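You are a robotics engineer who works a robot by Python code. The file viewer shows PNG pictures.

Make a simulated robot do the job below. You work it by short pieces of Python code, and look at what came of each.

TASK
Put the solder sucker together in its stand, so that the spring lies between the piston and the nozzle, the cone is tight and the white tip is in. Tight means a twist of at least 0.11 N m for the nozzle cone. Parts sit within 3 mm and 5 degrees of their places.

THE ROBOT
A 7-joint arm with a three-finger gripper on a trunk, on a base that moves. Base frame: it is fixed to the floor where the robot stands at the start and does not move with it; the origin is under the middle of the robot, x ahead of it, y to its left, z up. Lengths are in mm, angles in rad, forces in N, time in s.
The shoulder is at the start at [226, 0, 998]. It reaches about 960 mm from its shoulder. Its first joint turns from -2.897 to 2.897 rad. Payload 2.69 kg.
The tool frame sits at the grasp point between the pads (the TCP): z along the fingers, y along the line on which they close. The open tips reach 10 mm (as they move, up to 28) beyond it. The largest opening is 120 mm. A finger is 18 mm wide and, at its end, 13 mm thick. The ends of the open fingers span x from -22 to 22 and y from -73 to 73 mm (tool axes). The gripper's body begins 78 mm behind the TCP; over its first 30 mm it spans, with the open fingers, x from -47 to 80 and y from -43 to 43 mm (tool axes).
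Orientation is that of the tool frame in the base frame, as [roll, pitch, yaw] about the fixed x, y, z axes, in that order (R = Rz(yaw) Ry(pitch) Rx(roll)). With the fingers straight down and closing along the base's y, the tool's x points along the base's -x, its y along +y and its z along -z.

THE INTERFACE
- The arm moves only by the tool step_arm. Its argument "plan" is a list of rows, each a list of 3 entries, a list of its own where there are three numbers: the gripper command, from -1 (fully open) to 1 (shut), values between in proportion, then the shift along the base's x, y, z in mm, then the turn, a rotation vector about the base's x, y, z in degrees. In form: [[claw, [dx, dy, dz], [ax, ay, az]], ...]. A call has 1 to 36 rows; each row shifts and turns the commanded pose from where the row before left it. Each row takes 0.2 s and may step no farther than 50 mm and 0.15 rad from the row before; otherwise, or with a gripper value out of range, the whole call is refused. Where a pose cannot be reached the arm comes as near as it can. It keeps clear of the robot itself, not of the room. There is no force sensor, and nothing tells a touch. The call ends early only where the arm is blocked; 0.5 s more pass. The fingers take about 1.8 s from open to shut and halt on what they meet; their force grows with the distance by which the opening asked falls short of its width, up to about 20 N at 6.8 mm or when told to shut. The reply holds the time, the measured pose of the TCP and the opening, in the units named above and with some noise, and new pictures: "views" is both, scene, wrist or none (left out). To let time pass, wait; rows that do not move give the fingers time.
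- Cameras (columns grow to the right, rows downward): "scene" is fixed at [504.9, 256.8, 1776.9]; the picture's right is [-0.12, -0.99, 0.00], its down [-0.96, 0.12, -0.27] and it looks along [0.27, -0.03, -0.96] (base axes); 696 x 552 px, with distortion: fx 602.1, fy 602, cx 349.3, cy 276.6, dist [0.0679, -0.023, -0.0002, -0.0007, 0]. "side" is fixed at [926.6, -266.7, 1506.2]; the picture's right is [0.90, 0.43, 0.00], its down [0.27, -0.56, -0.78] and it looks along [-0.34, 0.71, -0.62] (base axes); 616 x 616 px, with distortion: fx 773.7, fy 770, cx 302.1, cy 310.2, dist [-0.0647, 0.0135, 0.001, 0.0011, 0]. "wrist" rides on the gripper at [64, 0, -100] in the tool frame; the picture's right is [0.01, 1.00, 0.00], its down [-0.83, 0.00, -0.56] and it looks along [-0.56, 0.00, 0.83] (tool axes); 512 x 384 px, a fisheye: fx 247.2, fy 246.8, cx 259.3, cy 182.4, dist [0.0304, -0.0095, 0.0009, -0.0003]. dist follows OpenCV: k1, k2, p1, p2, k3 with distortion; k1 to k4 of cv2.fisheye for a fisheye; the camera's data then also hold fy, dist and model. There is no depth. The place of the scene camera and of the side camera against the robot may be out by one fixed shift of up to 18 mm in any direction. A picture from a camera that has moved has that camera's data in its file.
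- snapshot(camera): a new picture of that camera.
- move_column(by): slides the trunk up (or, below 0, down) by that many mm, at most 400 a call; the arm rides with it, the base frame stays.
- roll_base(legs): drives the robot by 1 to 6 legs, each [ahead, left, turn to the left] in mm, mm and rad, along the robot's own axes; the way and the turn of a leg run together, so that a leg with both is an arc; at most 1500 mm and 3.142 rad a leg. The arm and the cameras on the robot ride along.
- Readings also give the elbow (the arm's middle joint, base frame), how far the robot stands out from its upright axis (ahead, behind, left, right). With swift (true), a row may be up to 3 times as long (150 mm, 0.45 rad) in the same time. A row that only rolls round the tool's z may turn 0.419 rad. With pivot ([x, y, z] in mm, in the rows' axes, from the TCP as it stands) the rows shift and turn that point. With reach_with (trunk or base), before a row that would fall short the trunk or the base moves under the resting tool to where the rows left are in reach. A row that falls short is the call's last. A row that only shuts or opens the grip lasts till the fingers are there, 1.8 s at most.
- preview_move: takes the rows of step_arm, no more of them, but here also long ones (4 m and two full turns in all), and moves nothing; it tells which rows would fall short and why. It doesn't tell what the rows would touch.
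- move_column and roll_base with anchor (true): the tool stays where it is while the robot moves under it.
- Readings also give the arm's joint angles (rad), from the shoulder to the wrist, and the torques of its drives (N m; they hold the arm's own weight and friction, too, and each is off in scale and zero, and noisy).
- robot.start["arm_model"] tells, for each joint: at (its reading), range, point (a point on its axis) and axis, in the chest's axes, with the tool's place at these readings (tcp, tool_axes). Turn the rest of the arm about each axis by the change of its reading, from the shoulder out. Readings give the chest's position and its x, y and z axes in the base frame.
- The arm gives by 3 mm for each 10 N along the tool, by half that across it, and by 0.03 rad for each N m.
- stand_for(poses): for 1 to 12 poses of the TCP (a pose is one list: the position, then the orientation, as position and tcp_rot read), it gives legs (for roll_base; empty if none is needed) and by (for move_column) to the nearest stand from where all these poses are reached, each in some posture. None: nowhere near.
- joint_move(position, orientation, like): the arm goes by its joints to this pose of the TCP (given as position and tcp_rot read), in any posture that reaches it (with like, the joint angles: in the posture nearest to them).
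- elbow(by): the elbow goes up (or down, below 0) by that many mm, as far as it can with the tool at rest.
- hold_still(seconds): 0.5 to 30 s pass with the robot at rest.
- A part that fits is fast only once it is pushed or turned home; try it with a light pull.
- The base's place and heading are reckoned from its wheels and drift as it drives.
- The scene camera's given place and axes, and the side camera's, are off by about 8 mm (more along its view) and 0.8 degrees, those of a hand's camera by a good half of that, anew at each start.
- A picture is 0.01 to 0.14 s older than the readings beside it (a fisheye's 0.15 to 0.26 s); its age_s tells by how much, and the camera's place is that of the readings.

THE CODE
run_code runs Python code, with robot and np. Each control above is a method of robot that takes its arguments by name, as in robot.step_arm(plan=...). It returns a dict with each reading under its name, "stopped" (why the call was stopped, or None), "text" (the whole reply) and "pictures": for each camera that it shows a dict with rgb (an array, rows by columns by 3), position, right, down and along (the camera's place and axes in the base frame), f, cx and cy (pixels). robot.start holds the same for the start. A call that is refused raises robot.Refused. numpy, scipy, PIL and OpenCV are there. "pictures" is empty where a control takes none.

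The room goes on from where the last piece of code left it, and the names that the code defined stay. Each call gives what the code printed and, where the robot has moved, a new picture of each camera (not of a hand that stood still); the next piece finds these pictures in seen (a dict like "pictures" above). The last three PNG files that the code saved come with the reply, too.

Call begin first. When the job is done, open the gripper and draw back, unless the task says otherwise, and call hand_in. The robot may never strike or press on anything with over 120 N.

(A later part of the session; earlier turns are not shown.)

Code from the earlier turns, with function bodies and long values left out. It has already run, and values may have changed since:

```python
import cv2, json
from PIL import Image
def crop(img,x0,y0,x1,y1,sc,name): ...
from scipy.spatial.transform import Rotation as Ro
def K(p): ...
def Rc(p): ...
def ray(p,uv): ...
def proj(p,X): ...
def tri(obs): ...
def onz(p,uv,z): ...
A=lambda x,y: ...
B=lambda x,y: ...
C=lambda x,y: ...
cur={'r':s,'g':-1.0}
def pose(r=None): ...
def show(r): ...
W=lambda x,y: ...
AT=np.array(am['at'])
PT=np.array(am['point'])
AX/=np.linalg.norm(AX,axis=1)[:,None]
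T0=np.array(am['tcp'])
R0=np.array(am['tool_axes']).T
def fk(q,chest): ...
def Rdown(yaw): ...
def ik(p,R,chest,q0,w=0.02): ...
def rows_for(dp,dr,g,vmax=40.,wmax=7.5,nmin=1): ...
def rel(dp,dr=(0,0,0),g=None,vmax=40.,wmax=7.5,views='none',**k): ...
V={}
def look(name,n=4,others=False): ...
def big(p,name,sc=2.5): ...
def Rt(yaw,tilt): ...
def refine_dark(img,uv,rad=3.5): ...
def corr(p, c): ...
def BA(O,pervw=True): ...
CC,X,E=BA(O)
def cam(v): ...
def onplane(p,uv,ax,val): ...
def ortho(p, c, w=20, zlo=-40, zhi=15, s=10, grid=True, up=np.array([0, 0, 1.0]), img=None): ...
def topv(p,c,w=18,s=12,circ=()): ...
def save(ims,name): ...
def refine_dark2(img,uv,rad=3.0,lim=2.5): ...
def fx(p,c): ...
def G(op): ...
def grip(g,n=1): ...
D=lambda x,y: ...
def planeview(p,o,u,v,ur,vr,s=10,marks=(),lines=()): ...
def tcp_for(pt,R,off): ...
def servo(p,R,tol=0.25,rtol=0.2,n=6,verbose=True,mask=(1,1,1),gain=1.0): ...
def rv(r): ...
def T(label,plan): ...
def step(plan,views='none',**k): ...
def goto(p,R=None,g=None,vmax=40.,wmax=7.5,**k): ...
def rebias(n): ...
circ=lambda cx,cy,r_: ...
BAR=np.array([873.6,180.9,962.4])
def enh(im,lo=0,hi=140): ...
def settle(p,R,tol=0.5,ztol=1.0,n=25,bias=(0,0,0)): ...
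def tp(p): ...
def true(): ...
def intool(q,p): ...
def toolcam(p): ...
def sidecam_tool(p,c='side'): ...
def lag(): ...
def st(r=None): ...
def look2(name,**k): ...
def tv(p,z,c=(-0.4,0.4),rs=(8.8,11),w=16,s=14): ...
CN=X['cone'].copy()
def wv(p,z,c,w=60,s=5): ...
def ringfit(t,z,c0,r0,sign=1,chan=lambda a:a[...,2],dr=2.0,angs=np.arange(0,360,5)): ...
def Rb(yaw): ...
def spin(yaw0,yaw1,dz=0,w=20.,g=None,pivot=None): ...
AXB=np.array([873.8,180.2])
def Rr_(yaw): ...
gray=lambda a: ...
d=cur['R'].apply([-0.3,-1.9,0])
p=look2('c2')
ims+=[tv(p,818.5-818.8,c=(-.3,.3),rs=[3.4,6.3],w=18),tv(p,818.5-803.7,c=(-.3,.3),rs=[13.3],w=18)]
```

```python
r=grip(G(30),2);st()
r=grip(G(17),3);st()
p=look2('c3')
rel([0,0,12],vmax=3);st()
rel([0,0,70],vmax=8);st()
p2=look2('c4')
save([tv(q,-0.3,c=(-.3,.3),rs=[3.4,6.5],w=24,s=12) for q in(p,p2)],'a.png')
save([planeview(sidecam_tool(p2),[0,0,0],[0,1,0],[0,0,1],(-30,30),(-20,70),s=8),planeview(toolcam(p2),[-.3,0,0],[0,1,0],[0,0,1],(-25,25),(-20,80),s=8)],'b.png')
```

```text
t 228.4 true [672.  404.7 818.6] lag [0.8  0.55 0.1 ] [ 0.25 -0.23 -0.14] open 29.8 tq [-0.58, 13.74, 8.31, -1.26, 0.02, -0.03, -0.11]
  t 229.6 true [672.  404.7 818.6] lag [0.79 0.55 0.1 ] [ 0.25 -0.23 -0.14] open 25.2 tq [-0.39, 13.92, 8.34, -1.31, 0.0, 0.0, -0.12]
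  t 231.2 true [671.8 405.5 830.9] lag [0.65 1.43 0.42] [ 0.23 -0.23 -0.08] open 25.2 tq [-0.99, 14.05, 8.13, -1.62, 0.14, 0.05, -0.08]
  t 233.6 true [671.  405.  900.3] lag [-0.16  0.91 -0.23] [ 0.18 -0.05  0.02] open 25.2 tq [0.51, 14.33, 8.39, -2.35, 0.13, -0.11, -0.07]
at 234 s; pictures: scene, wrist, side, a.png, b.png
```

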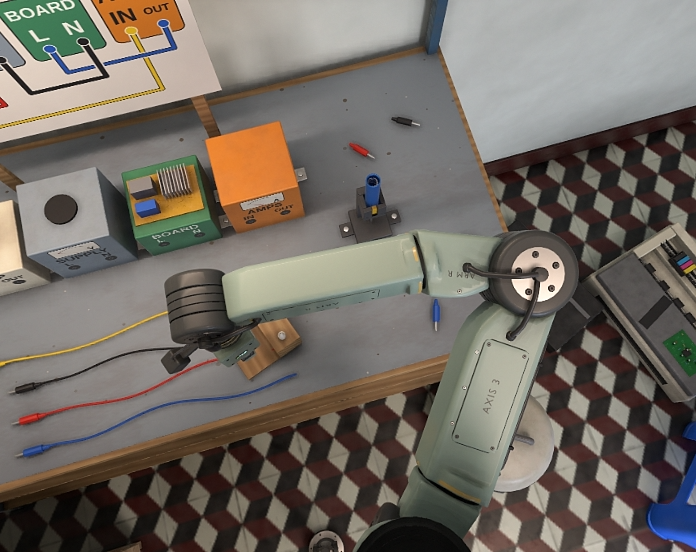

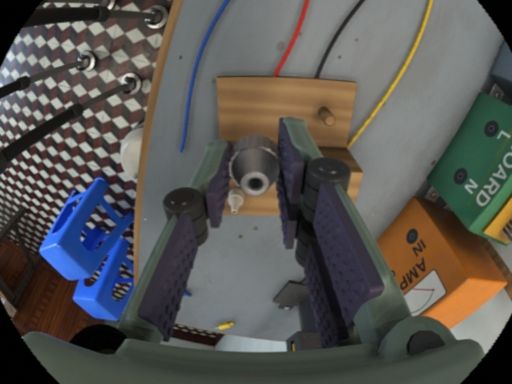

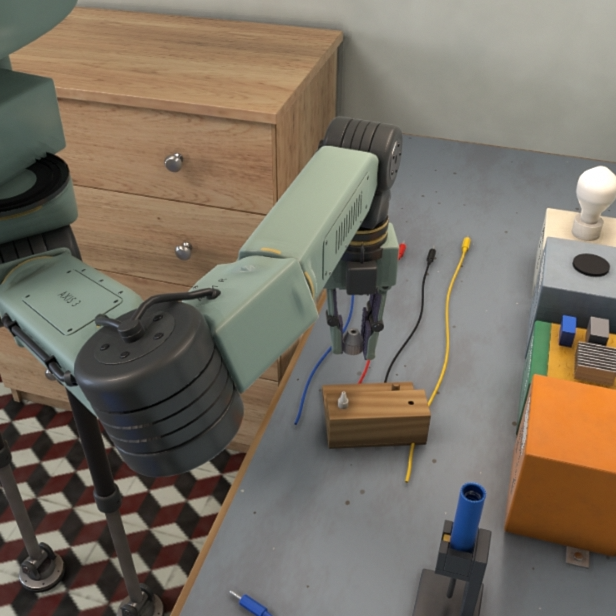

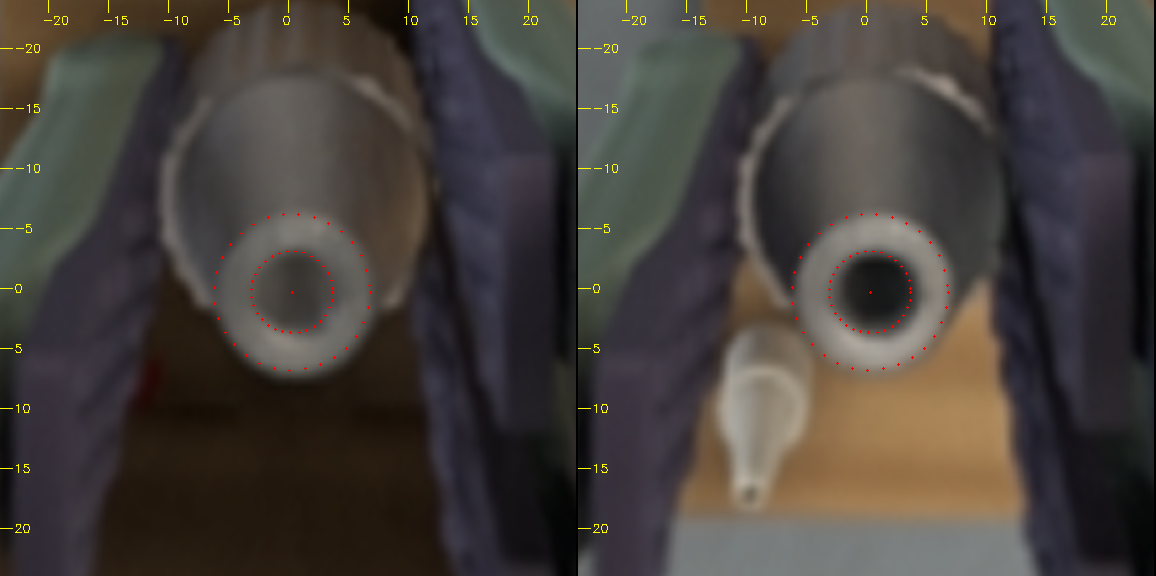

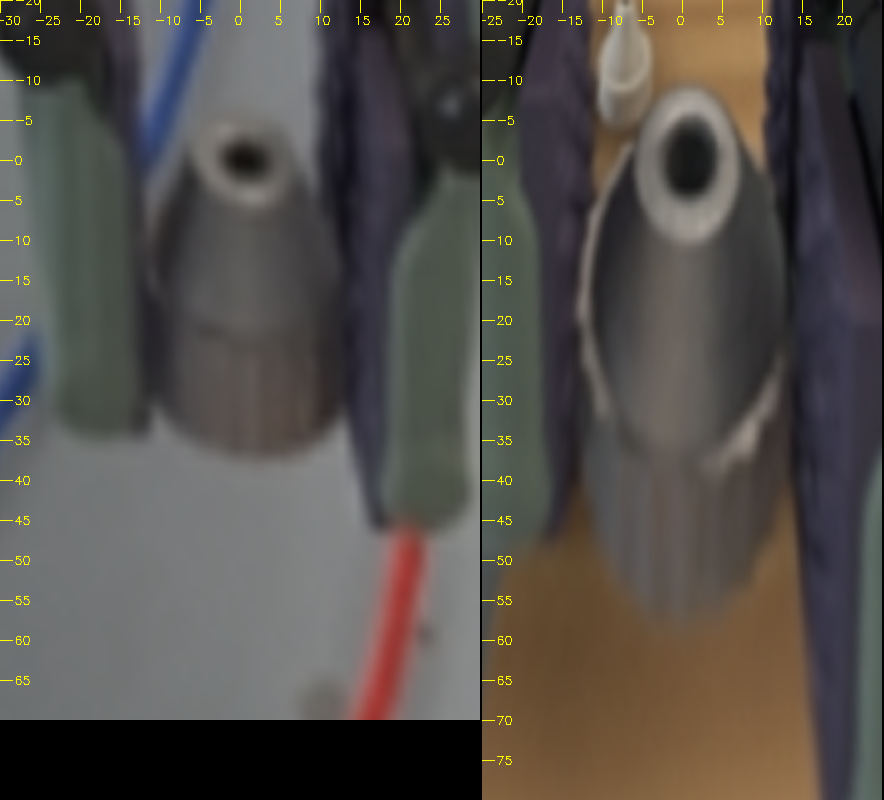

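```python
ECC=np.array([-0.3,0.43,0.]);AXC=AXB.copy()
def at(yaw,z,ecc=None,ax=None):
    R=Rb(yaw);e=R.apply(ECC if ecc is None else ecc);a=AXC if ax is None else ax
    return np.array([a[0]-e[0],a[1]-e[1],z]),R
def screw(yaw1,z1,w=7.,g=None,v=2.):
    y0=cur['yaw'];z0=cur['P'][2];n=int(max(1,np.ceil(abs(yaw1-y0)/w),np.ceil(abs(z1-z0)/v)));P,R=cur['P'].copy(),cur['R'];rows=[];g=cur['g'] if g is None else g
    for i in range(1,n+1):
        P2,R2=at(y0+(yaw1-y0)*i/n,z0+(z1-z0)*i/n)
        rows.append([g,(P2-P).tolist(),np.degrees((R2*R.inv()).as_rotvec()).tolist()]);P,R=P2,R2
    while rows:
        r=step(rows[:36]);rows=rows[36:]
        if r['stopped']: break
    cur['yaw']=yaw1;return r
def tq(n=8):
    rs=[robot.step_arm(plan=[[cur['g'],[0,0,0],[0,0,0]]],views='none') for _ in range(n)];cur['r']=rs[-1]
    T_=np.array([x['joint torques'] for x in rs]);return T_.mean(0),T_.std(0)
goto([cur['P'][0],cur['P'][1],1020],cur['R'],vmax=20)
goto(*at(-80,1020),vmax=20);cur['yaw']=-80
screw(-80,1000,v=5)
for y in(-60,-40,-60,-80):
    r=screw(y,1000);m,sd_=tq(10);print(y,'end',r['joint torques'][6],'mean',m.round(3),'sd',sd_.round(2),cur['r']['joint angles'][6])
screw(-80,994);st()
p=look2('c5')
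save([ortho(fx(p,'side'),BAR,30,-30,45,s=10),ortho(fx(p,'scene'),BAR,25,-50,25,s=10),planeview(toolcam(p),[-.3,0,0],[0,1,0],[0,0,1],(-25,25),(10,115),s=7)],'b.png')
```

```text
-60 end -0.03 mean [-0.449 18.69   8.963 -2.389  0.098 -0.02  -0.129] sd [0.21 0.2  0.16 0.14 0.03 0.04 0.03] -1.323
-40 end -0.12 mean [-0.405 18.886  9.128 -2.069  0.098 -0.019 -0.109] sd [0.12 0.24 0.19 0.24 0.04 0.04 0.03] -1.663
-60 end -0.09 mean [-0.287 18.588  9.105 -2.295  0.079 -0.009 -0.139] sd [0.07 0.21 0.2  0.21 0.04 0.03 0.03] -1.328
-80 end -0.12 mean [-0.352 18.393  9.079 -2.564  0.073  0.003 -0.129] sd [0.14 0.17 0.13 0.12 0.03 0.03 0.02] -0.991
  t 258.3 true [872.5 181.7 992.8] lag [-0.85  1.27 -1.23] [ 0.22 -0.18  0.07] open 25.2 tq [-0.44, 18.83, 9.49, -2.91, 0.21, 0.14, -0.16]
at 259 s; pictures: scene, wrist, side, b.png
```

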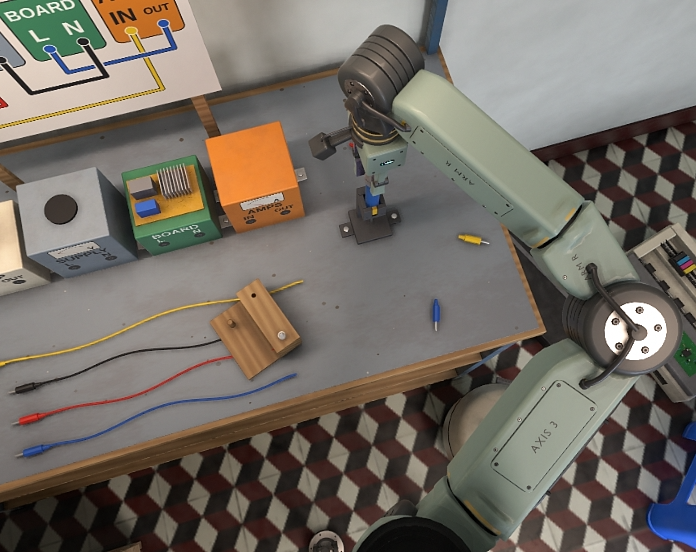

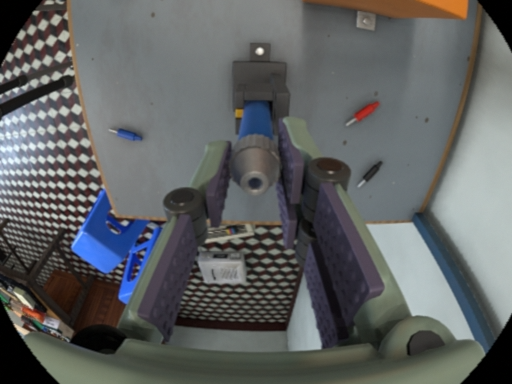

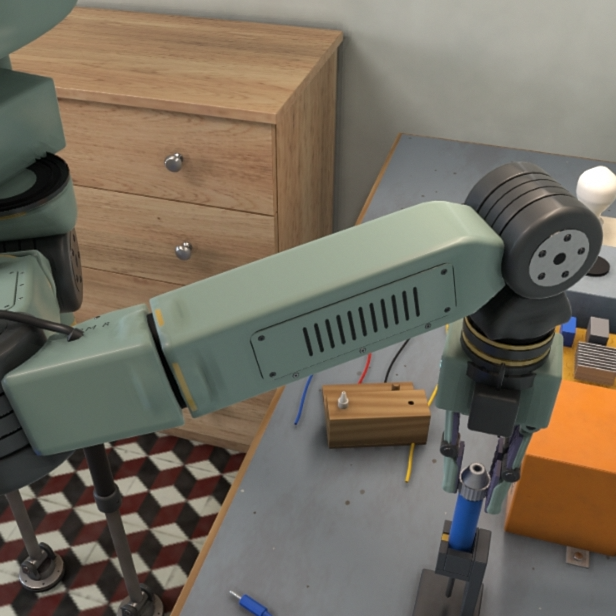

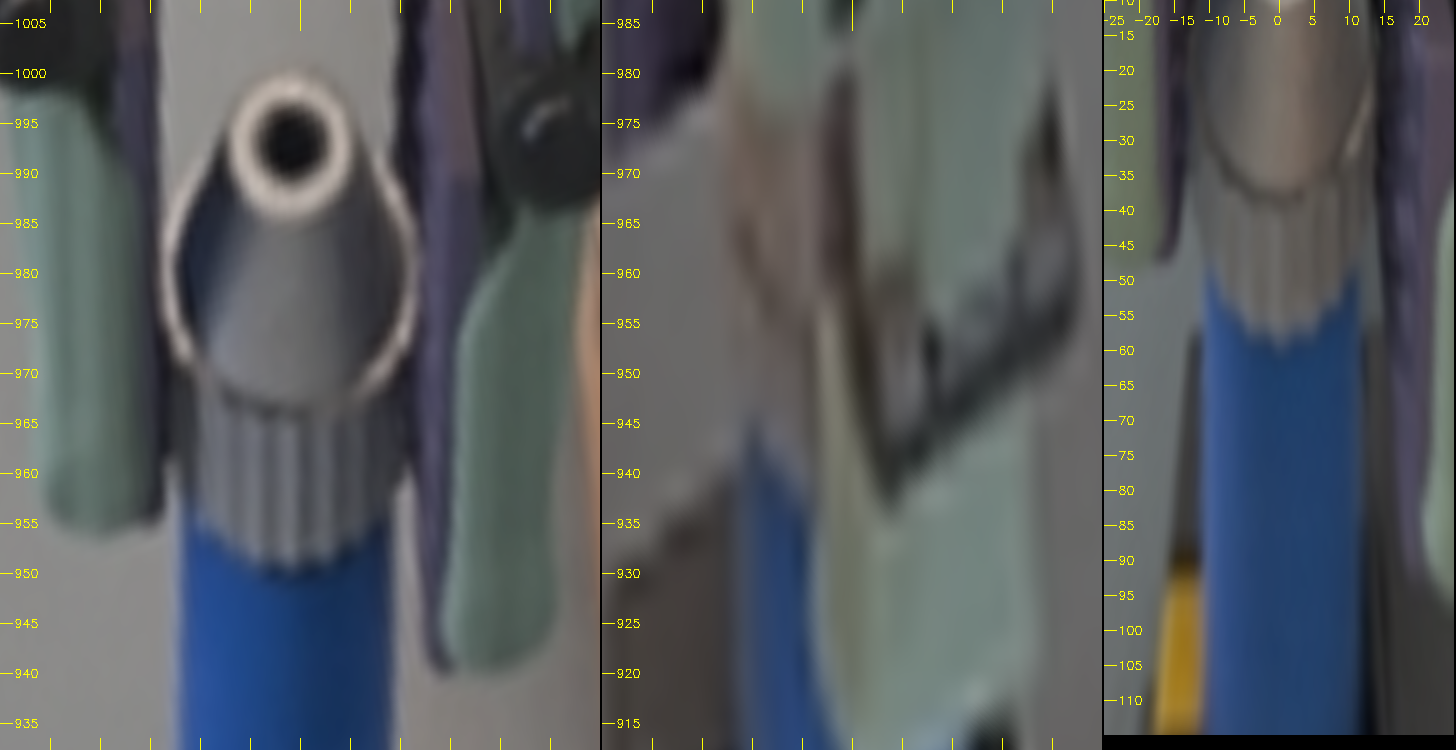

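```python
for k in('p10','s8','c4','c5'): print(k,V[k]['side']['position'],V[k]['side']['along'])
save([cv2.resize(V[k]['side']['rgb'][450:616,420:510],None,fx=5,fy=5,interpolation=cv2.INTER_CUBIC) for k in('p10','s8','c4','c5')],'a.png')
save([ortho(fx(V[k],'side'),BAR,25,-100,35,s=7) for k in('p10','s8','c4','c5')],'b.png')
```

```text
p10 [ 926.5 -266.7 1506.2] [-0.335   0.7091 -0.6204]
s8 [ 926.5 -266.7 1506.2] [-0.335   0.7091 -0.6204]
c4 [ 926.5 -266.7 1506.2] [-0.335   0.7091 -0.6204]
c5 [ 926.5 -266.7 1506.2] [-0.335   0.7091 -0.6204]
at 259 s; pictures: a.png, b.png
```

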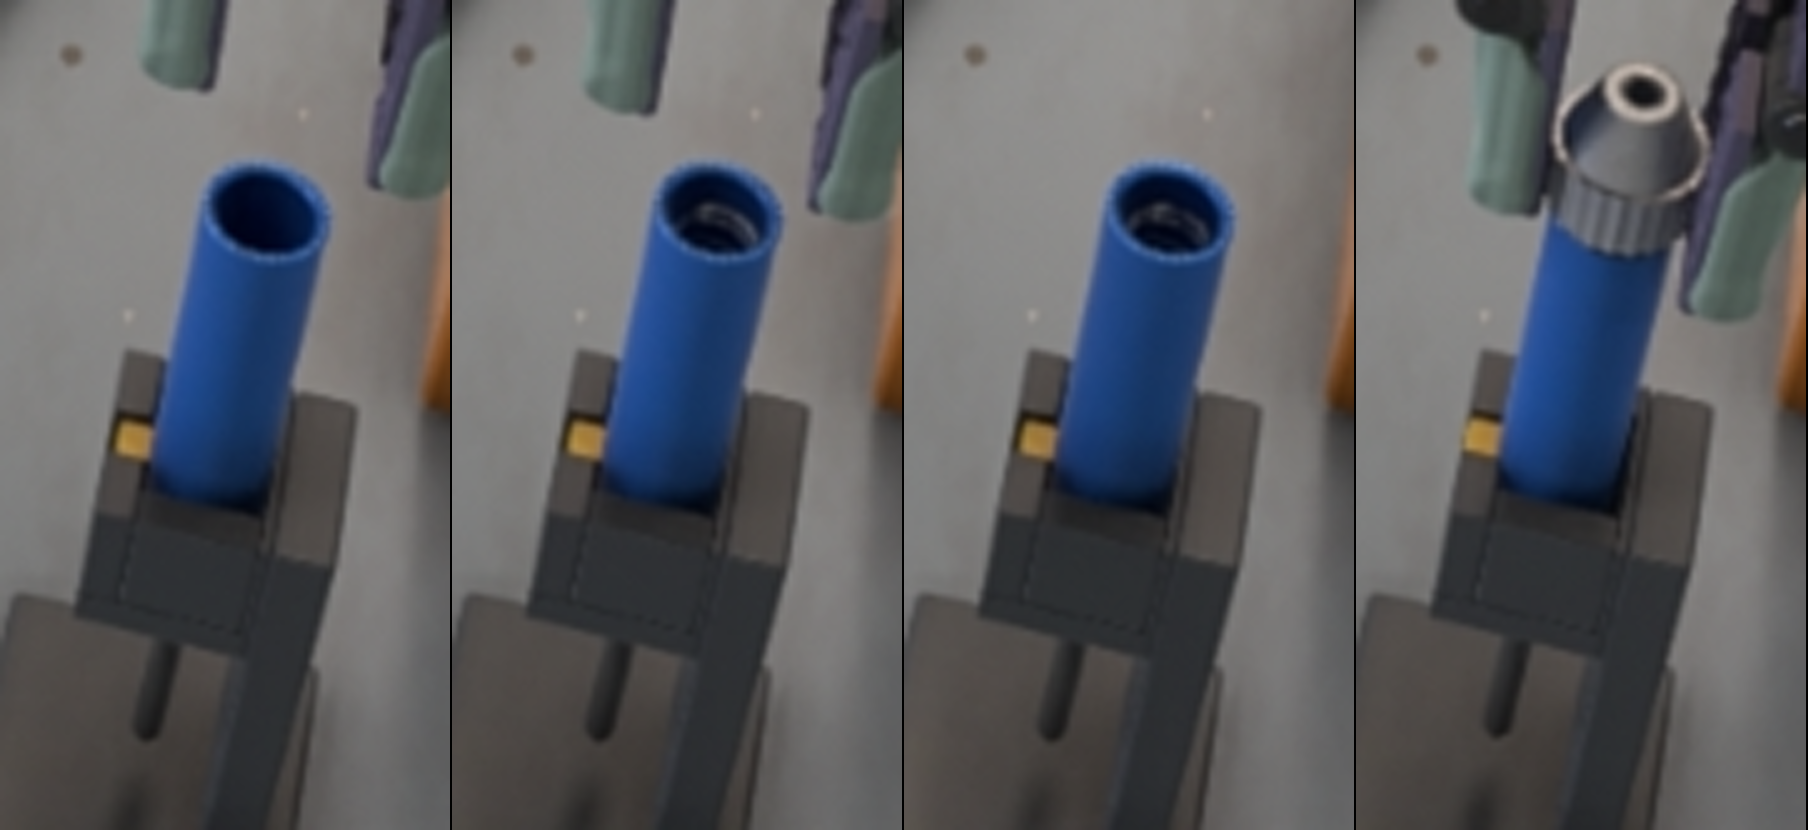

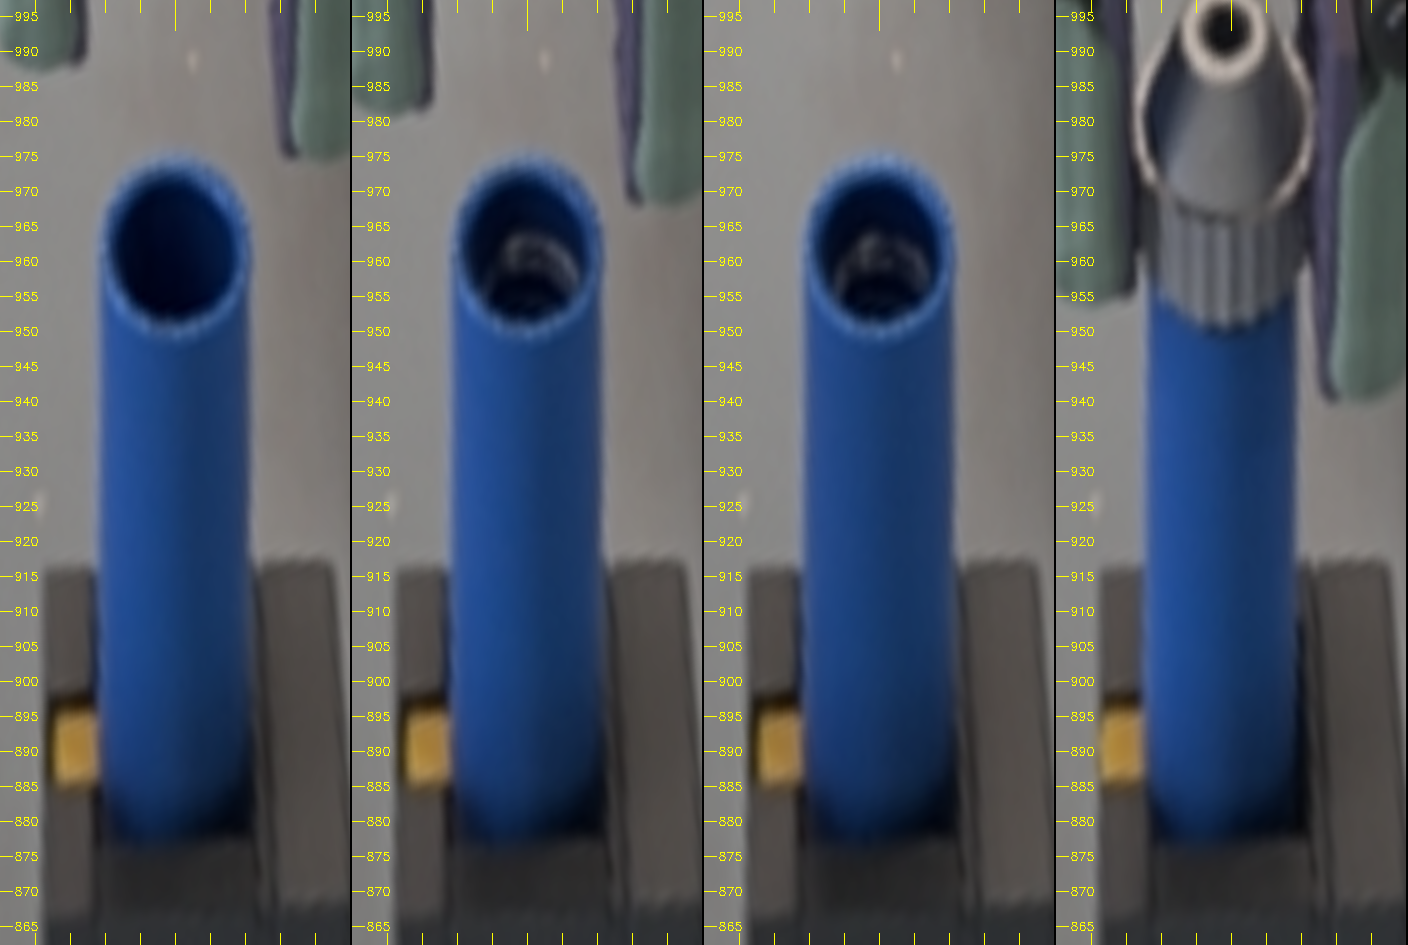

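```python
TAU0=np.array([-0.37,18.6,9.07,-2.33,0.087,-0.011,-0.127])
def jac(q,chest):
    R=np.eye(3);t=np.zeros(3);ps=[];ax=[]
    for i in range(7):
        ps.append(R@PT[i]+t+chest);ax.append(R@AX[i])
        Ri=Ro.from_rotvec(AX[i]*(q[i]-AT[i])).as_matrix();t=t+R@(PT[i]-Ri@PT[i]);R=R@Ri
    tcp=R@T0+t+chest+R@R0@np.array([0,0,25.])
    return np.array([np.r_[np.cross(a,(tcp-p_)/1000),a] for a,p_ in zip(ax,ps)])
def wrench(n=6,label=''):
    m,_=tq(n);r=cur['r'];J=jac(r['joint angles'],np.array(r['chest position']));w=1/np.array([.2,.35,.15,.3,.03,.03,.02])
    Jw=J[:,[0,1,2,5]]*w[:,None];F=np.linalg.lstsq(Jw,(m-TAU0)*w,rcond=None)[0]
    t,R=true()
    print(label,'yaw',cur['yaw'],'cmd z',round(cur['P'][2],1),'true',t.round(1),'read z',r['position'][2],'push F',F[:3].round(1),'t7',round(m[6]-TAU0[6],3),'q7',r['joint angles'][6],'open',r['opening'])
    return F,m[6]-TAU0[6]
wrench(label='now')
AXC=AXB+[0.8,0]
screw(-80,993);wrench()
screw(-80,992);wrench()
p=look2('c6')
screw(-125,991.8);wrench()
screw(-170,991.6);wrench()
p2=look2('c7')
save([ortho(fx(q,'side'),BAR,30,-85,45,s=7) for q in(p,p2)],'b.png')
```

```text
now yaw -80 cmd z 994.0 true [872.4 181.7 992.9] read z 993.6 push F [-0.5 -0.1  0.9] t7 -0.006 q7 -0.986 open 25.2
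 yaw -80 cmd z 993.0 true [872.6 181.8 992.6] read z 993.3 push F [-0.2 -0.1  0.5] t7 0.007 q7 -0.986 open 25.2
 yaw -80 cmd z 992.0 true [874.3 181.6 992.6] read z 992.5 push F [-0.3  0.9 -2.3] t7 -0.01 q7 -0.984 open 25.2
 yaw -125 cmd z 991.8 true [872.4 181.1 993.5] read z 992.3 push F [ 0.1  0.3 -0.5] t7 0.014 q7 -0.225 open 25.2
 yaw -170 cmd z 991.6 true [873.5 181.3 993.7] read z 993.0 push F [ 0.3 -0.3 -0.2] t7 -0.015 q7 0.56 open 25.2
at 274 s; pictures: scene, wrist, side, b.png
```

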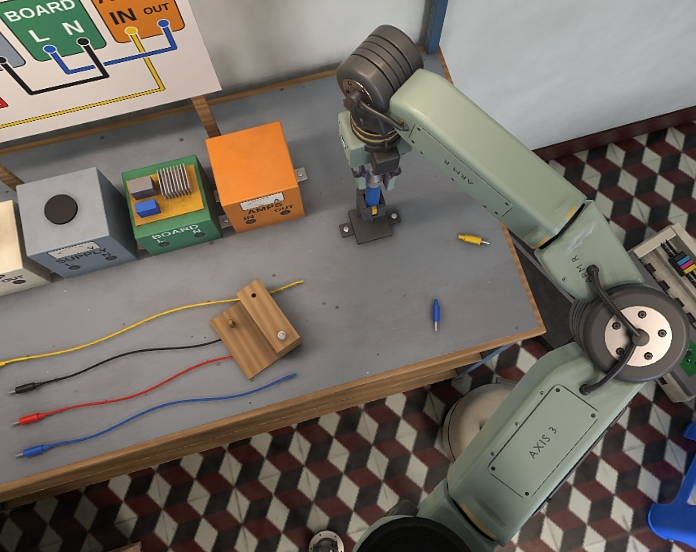

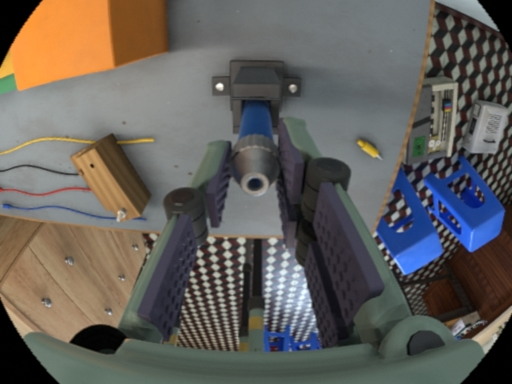

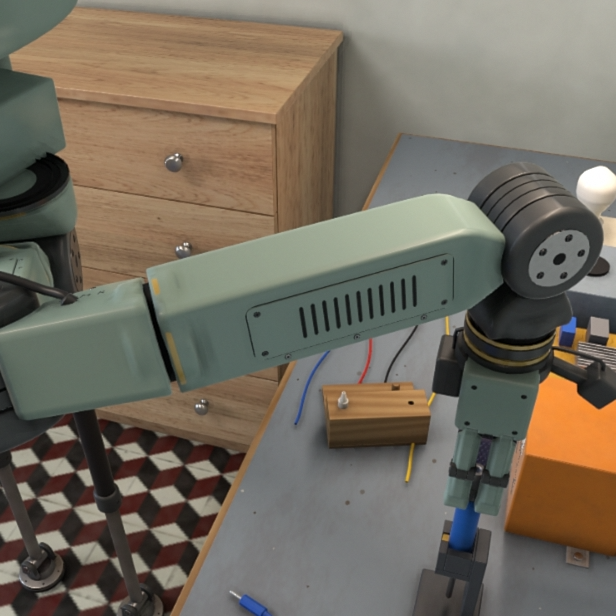

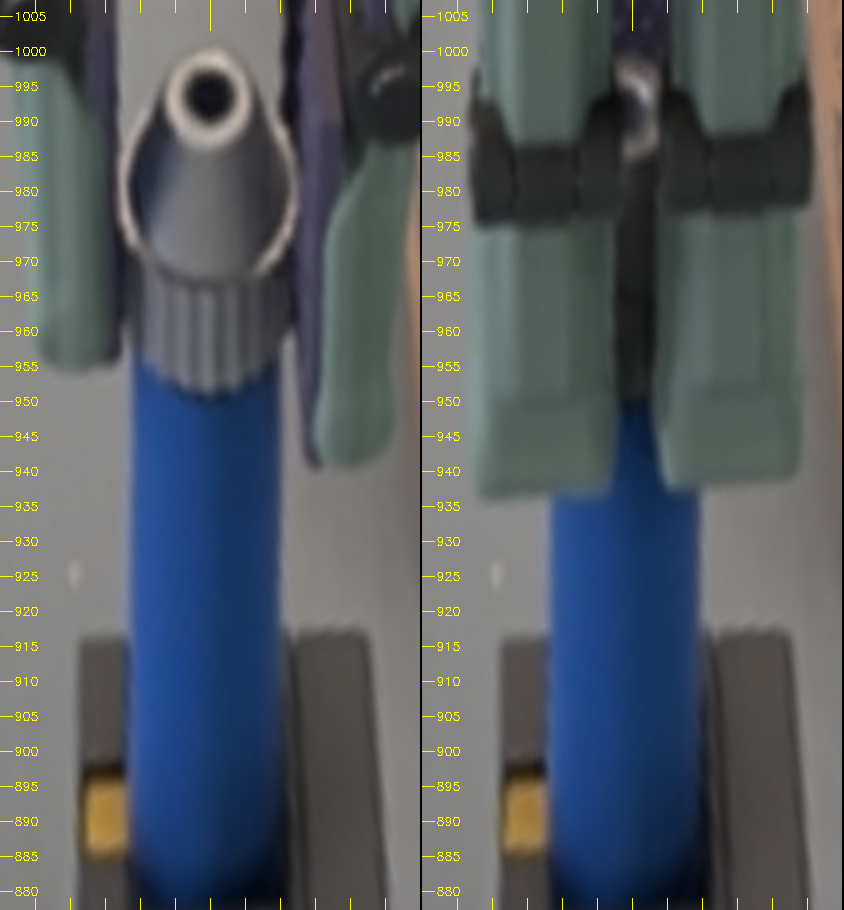

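```python
for y,z in((-200,990.8),(-230,990.4),(-260,990.1),(-295,989.8)):
    screw(y,z);F,t7=wrench(5)
    if y==-260: p=look2('c8')
    if abs(t7)>0.12 or F[2]<-12: break
p2=look2('c9')
save([ortho(fx(q,'side'),BAR,30,-85,45,s=7) for q in(V['c6'],p,p2)],'b.png')
```

```text
yaw -200 cmd z 990.8 true [872.9 180.6 993.1] read z 992.9 push F [-1.   0.2 -3.2] t7 0.035 q7 1.08 open 25.2
 yaw -230 cmd z 990.4 true [872.  180.6 992.9] read z 991.7 push F [-0.5  0.4 -4.8] t7 0.025 q7 1.607 open 25.2
 yaw -260 cmd z 990.1 true [872.3 180.7 991.7] read z 992.3 push F [-0.3  0.4 -5.6] t7 0.037 q7 2.121 open 25.2
 yaw -295 cmd z 989.8 true [873.4 180.  992. ] read z 991.6 push F [-0.3  0.4 -4.9] t7 0.027 q7 2.723 open 25.2
at 286 s; pictures: scene, wrist, side, b.png
```

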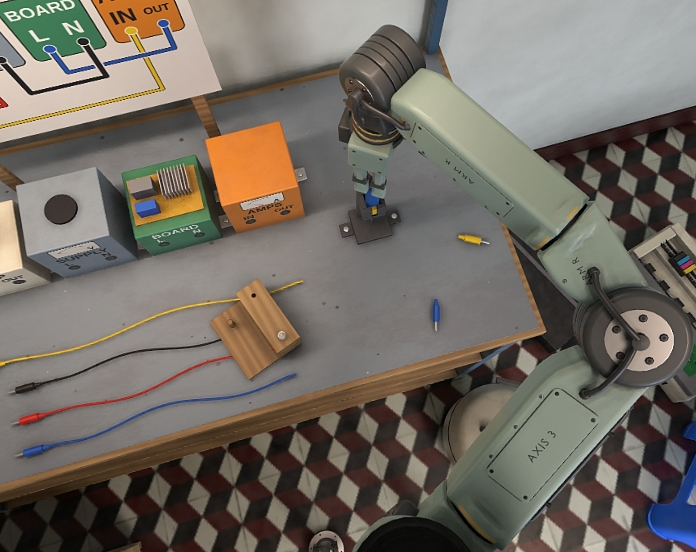

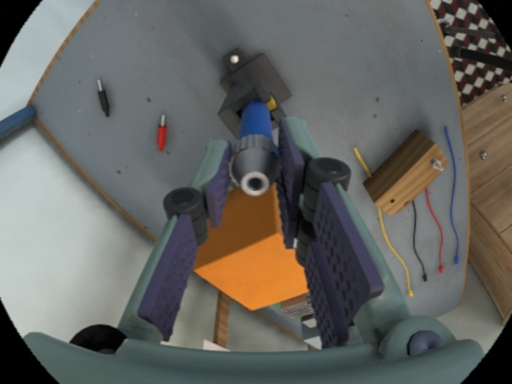

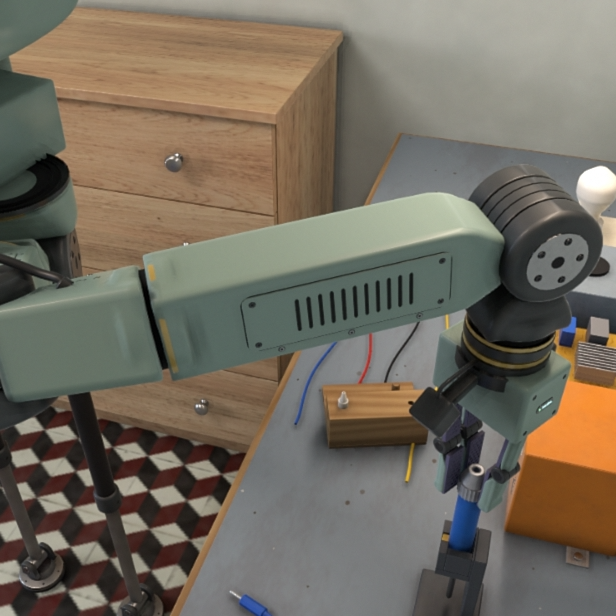

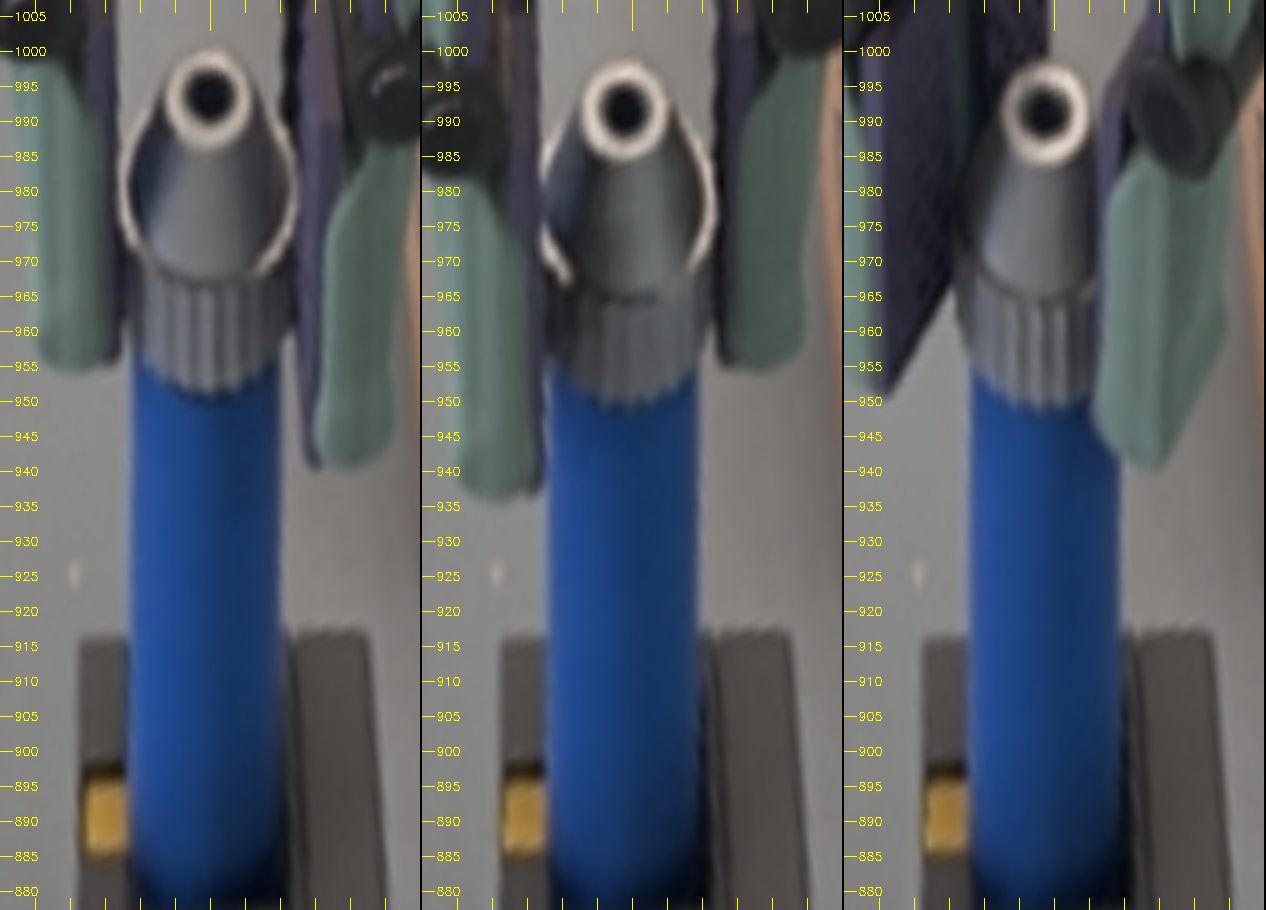

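```python
screw(-295,991.3)
grip(G(38),3);wrench(8,'open')
screw(-80,991.0);p=look2('c10')
screw(15,990.8);wrench(8,'open');p2=look2('c11')
save([ortho(fx(p,'side'),BAR,30,-85,45,s=7),tv(p,-0.3,c=(-.4,.6),rs=[3.4,6.5],w=20),tv(p2,-0.3,c=(-.4,.6),rs=[3.4,6.5],w=20)],'b.png')
```

```text
open yaw -295 cmd z 991.3 true [874.1 180.8 989.7] read z 990.8 push F [-0.2 -0.1 -0.8] t7 0.026 q7 2.723 open 38.5
open yaw 15 cmd z 990.8 true [873.2 180.1 990. ] read z 989.9 push F [-0.2  0.  -0.1] t7 0.006 q7 -2.621 open 38.5
at 303 s; pictures: scene, wrist, side, b.png
```

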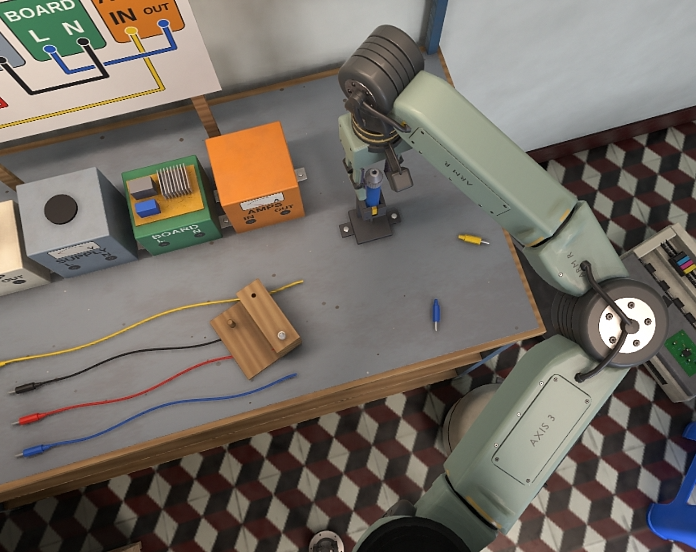

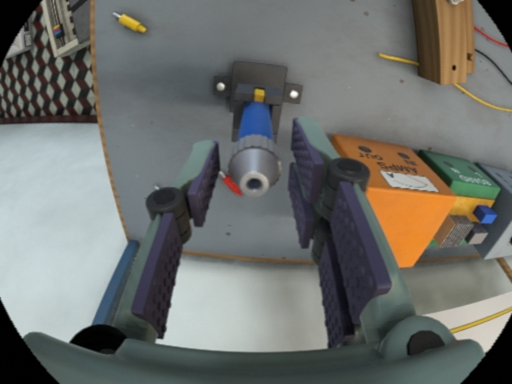

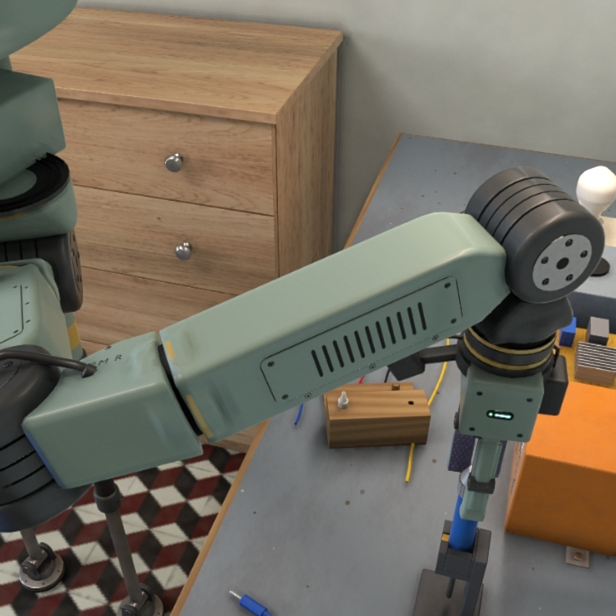

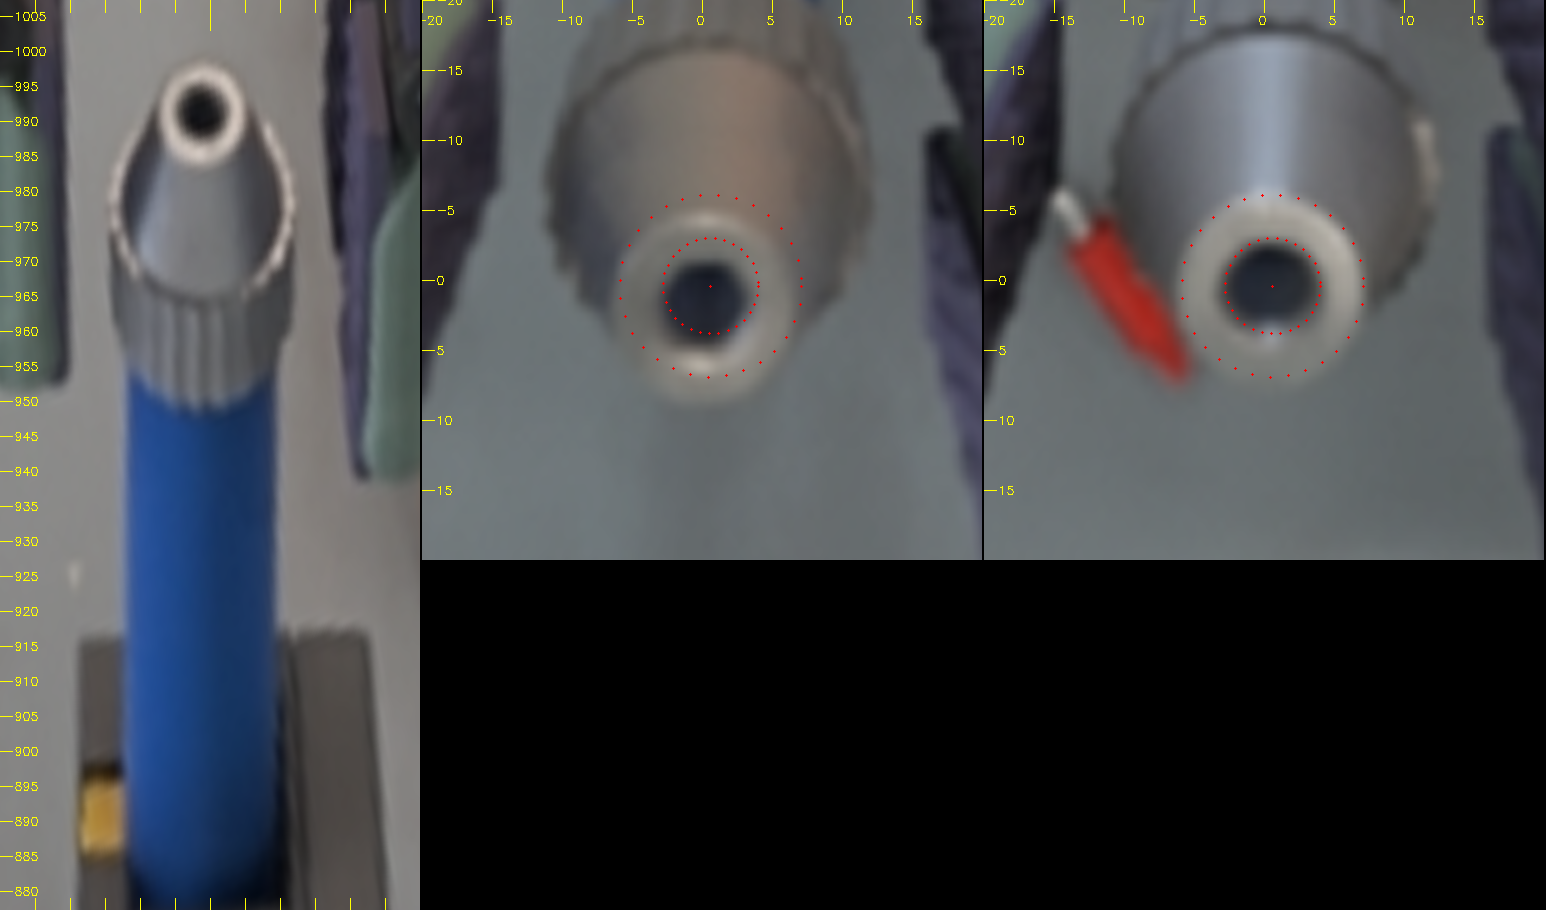

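```python
grip(G(30),2);grip(G(21),3)
wrench(8,'gripped')
z=990.2;y=15
while y>-295:
    y-=12;z-=2.6*12/360
    screw(y,z);F,t7=wrench(4)
    if F[2]>-0.7: z-=0.3
    if F[2]<-5: z+=0.3
    if t7>0.085: break
p=look2('c12')
save([ortho(fx(p,'side'),BAR,30,-85,45,s=7),tv(p,-0.3,c=(-.4,.6),rs=[3.4,6.5],w=24)],'b.png')
```

```text
gripped yaw 15 cmd z 990.8 true [873.4 180.2 990.2] read z 989.8 push F [-0.2 -0.1  0.7] t7 0.012 q7 -2.623 open 25.0
 yaw 3 cmd z 990.1 true [873.  179.5 990.1] read z 991.1 push F [-0.1 -0.  -0.1] t7 0.01 q7 -2.419 open 25.0
 yaw -9 cmd z 989.7 true [872.4 180.1 991.5] read z 990.7 push F [-0.3  0.2 -0.1] t7 0.002 q7 -2.217 open 25.0
 yaw -21 cmd z 989.3 true [871.9 180.8 990.3] read z 989.3 push F [-0.5  1.2 -2.2] t7 0.007 q7 -2.005 open 25.0
 yaw -33 cmd z 989.3 true [873.2 180.4 989.6] read z 989.3 push F [-0.1  0.2 -0. ] t7 0.014 q7 -1.806 open 25.0
 yaw -45 cmd z 988.9 true [873.7 181.  990.2] read z 989.2 push F [-0.1  0.3 -0.3] t7 0.01 q7 -1.607 open 25.0
 yaw -57 cmd z 988.5 true [873.1 180.  990.4] read z 989.1 push F [-0.1  0.5 -2.7] t7 0.024 q7 -1.403 open 25.0
 yaw -69 cmd z 988.4 true [871.7 181.9 989.1] read z 989.0 push F [-0.5  0.7 -2.8] t7 0.047 q7 -1.196 open 25.0
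 yaw -81 cmd z 988.3 true [873.2 181.5 989.4] read z 989.0 push F [-0.3  0.3 -2.9] t7 -0.038 q7 -0.993 open 25.0
 yaw -93 cmd z 988.2 true [873.  181.6 989.5] read z 989.0 push F [-0.4  1.2 -2.9] t7 0.027 q7 -0.787 open 25.0
 yaw -105 cmd z 988.1 true [871.4 181.2 988.6] read z 988.9 push F [-0.   0.5 -0.7] t7 0.027 q7 -0.579 open 25.0
 yaw -117 cmd z 987.7 true [871.7 181.3 989.5] read z 988.9 push F [ 0.   0.  -0.5] t7 0.007 q7 -0.375 open 25.0
 yaw -129 cmd z 987.4 true [872.3 181.5 989.4] read z 988.7 push F [-0.   0.8 -2.6] t7 0.007 q7 -0.159 open 25.0
 yaw -141 cmd z 987.3 true [872.7 181.2 988.6] read z 988.6 push F [-0.5  0.4 -3.3] t7 0.022 q7 0.044 open 25.0
 yaw -153 cmd z 987.2 true [872.3 181.8 990. ] read z 988.5 push F [ 0.3  0.5 -3.4] t7 0.024 q7 0.267 open 25.0
 yaw -165 cmd z 987.1 true [872.6 181.5 989.1] read z 988.6 push F [ 0.1  0.1 -2.8] t7 0.034 q7 0.463 open 25.0
 yaw -177 cmd z 987.0 true [872.4 182.  988.7] read z 988.5 push F [-0.3  0.4 -2.5] t7 0.037 q7 0.684 open 25.0
 yaw -189 cmd z 986.9 true [872.7 181.7 988.3] read z 988.4 push F [-0.1  0.1 -2.8] t7 0.012 q7 0.885 open 25.0
 yaw -201 cmd z 986.8 true [872.9 182.1 988.9] read z 988.3 push F [-0.   0.1 -2.9] t7 0.005 q7 1.096 open 25.0
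 yaw -213 cmd z 986.8 true [872.6 180.7 988.7] read z 988.2 push F [-0.2  0.1 -3.3] t7 0.014 q7 1.295 open 25.0
 yaw -225 cmd z 986.7 true [874.2 180.6 988.6] read z 988.2 push F [-0.3 -0.  -0.2] t7 -0.028 q7 1.51 open 25.0
 yaw -237 cmd z 986.3 true [872.  181.  988.8] read z 988.1 push F [-0.2 -0.1 -0.6] t7 -0.001 q7 1.712 open 25.0
 yaw -249 cmd z 985.9 true [873.5 180.3 988.9] read z 988.1 push F [-0.1  0.1 -2.4] t7 0.015 q7 1.932 open 25.0
 yaw -261 cmd z 985.8 true [873.7 181.3 989. ] read z 987.5 push F [-0.9  0.  -3.3] t7 0.034 q7 2.135 open 25.0
 yaw -273 cmd z 985.7 true [874.1 180.6 988.6] read z 987.5 push F [-0.5 -0.3 -0.6] t7 -0.03 q7 2.353 open 25.0
 yaw -285 cmd z 985.3 true [873.8 180.1 987.2] read z 987.4 push F [-0.9  0.2 -3.4] t7 0.022 q7 2.555 open 25.0
 yaw -297 cmd z 985.2 true [872.3 180.7 987.4] read z 987.3 push F [-0.1  0.2 -3.5] t7 -0.023 q7 2.758 open 25.0
at 358 s; pictures: scene, wrist, side, b.png
```

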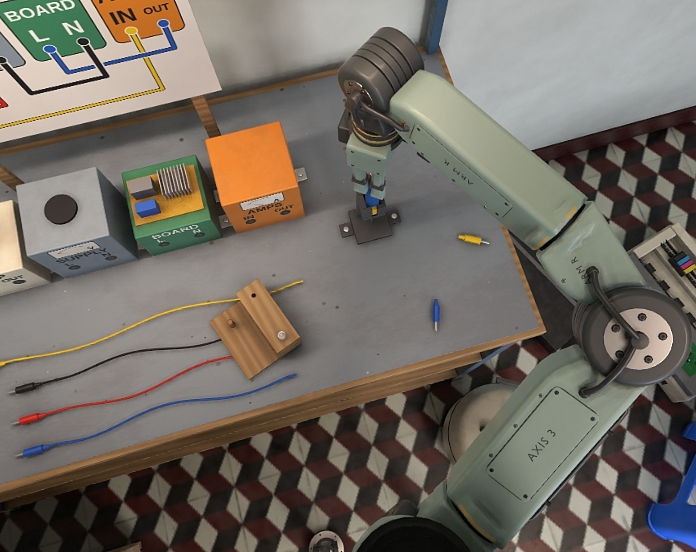

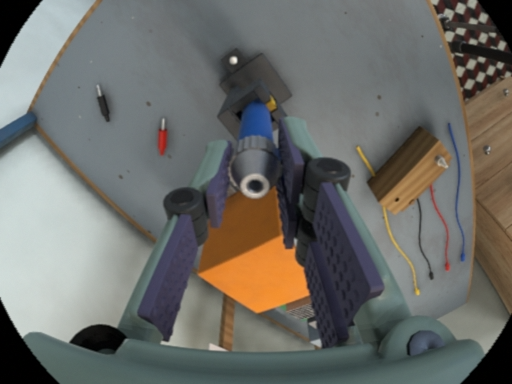

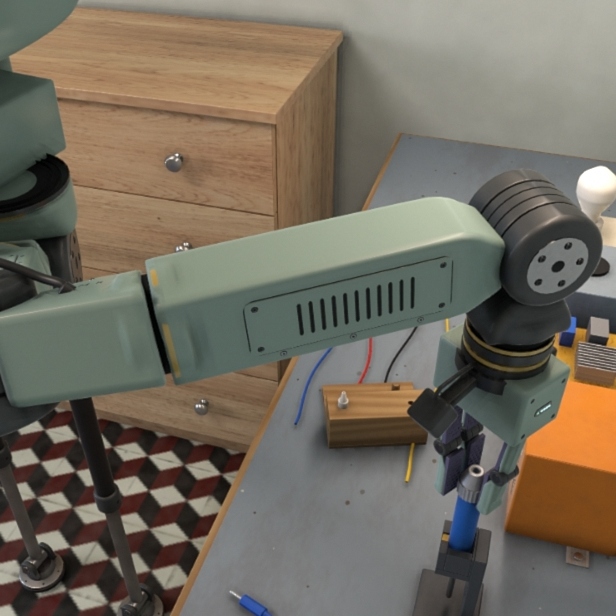

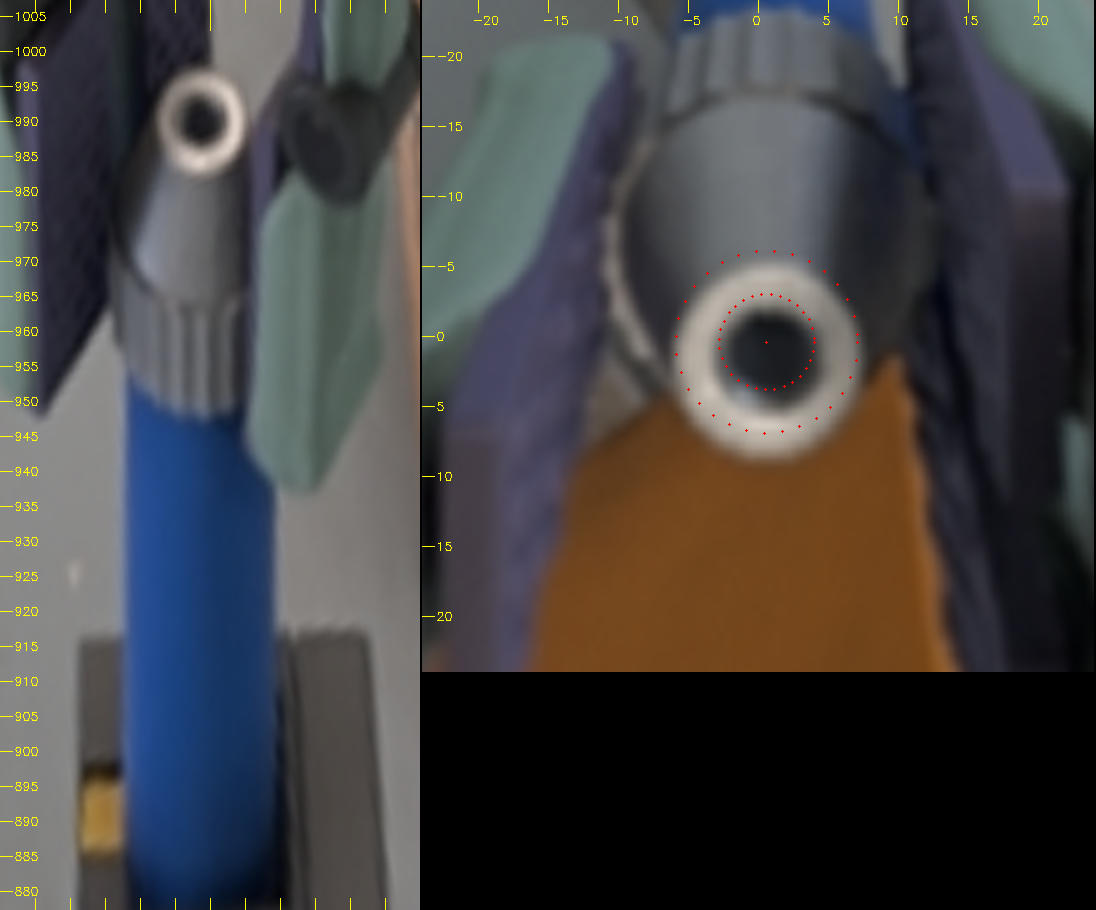

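```python
screw(-297,987.5);grip(G(38),3)
screw(-80,989.5);pA=look2('c13')
screw(15,989.5)
grip(G(30),2);grip(G(20),3)
def unwrap_img(p,ztop,c=(-.4,.6),rad=13.2,a0=-75,a1=75,zr=(9,28),s=10,tool=None):
    t=tool or toolcam(p);a=np.radians(np.arange(a0,a1,.25));z=np.arange(zr[0],zr[1],1/s)+ztop;aa,zz=np.meshgrid(a,z)
    P=np.stack([c[0]+rad*np.cos(aa),c[1]+rad*np.sin(aa),zz],-1);uv=proj(t,P.reshape(-1,3)).reshape(*aa.shape,2).astype(np.float32)
    return cv2.remap(p['rgb'],uv[...,0],uv[...,1],cv2.INTER_CUBIC)
ims=[]
for y in(15,10,5,-1,-20):
    if y!=15:
        r=screw(y,cur['P'][2]-0.02);print('end t7',round(r['joint torques'][6]-TAU0[6],2))
    p=look('rib%d'%y,n=3);ims.append(enh(unwrap_img(p,0),20,170))
Image.fromarray(np.vstack(ims)).save('a.png')
save([ortho(fx(q,'side'),BAR,30,-85,45,s=7) for q in(V['c10'],pA)],'b.png')
```

```text
end t7 0.02
end t7 -0.02
end t7 -0.01
end t7 0.05
at 378 s; pictures: scene, wrist, side, a.png, b.png
```

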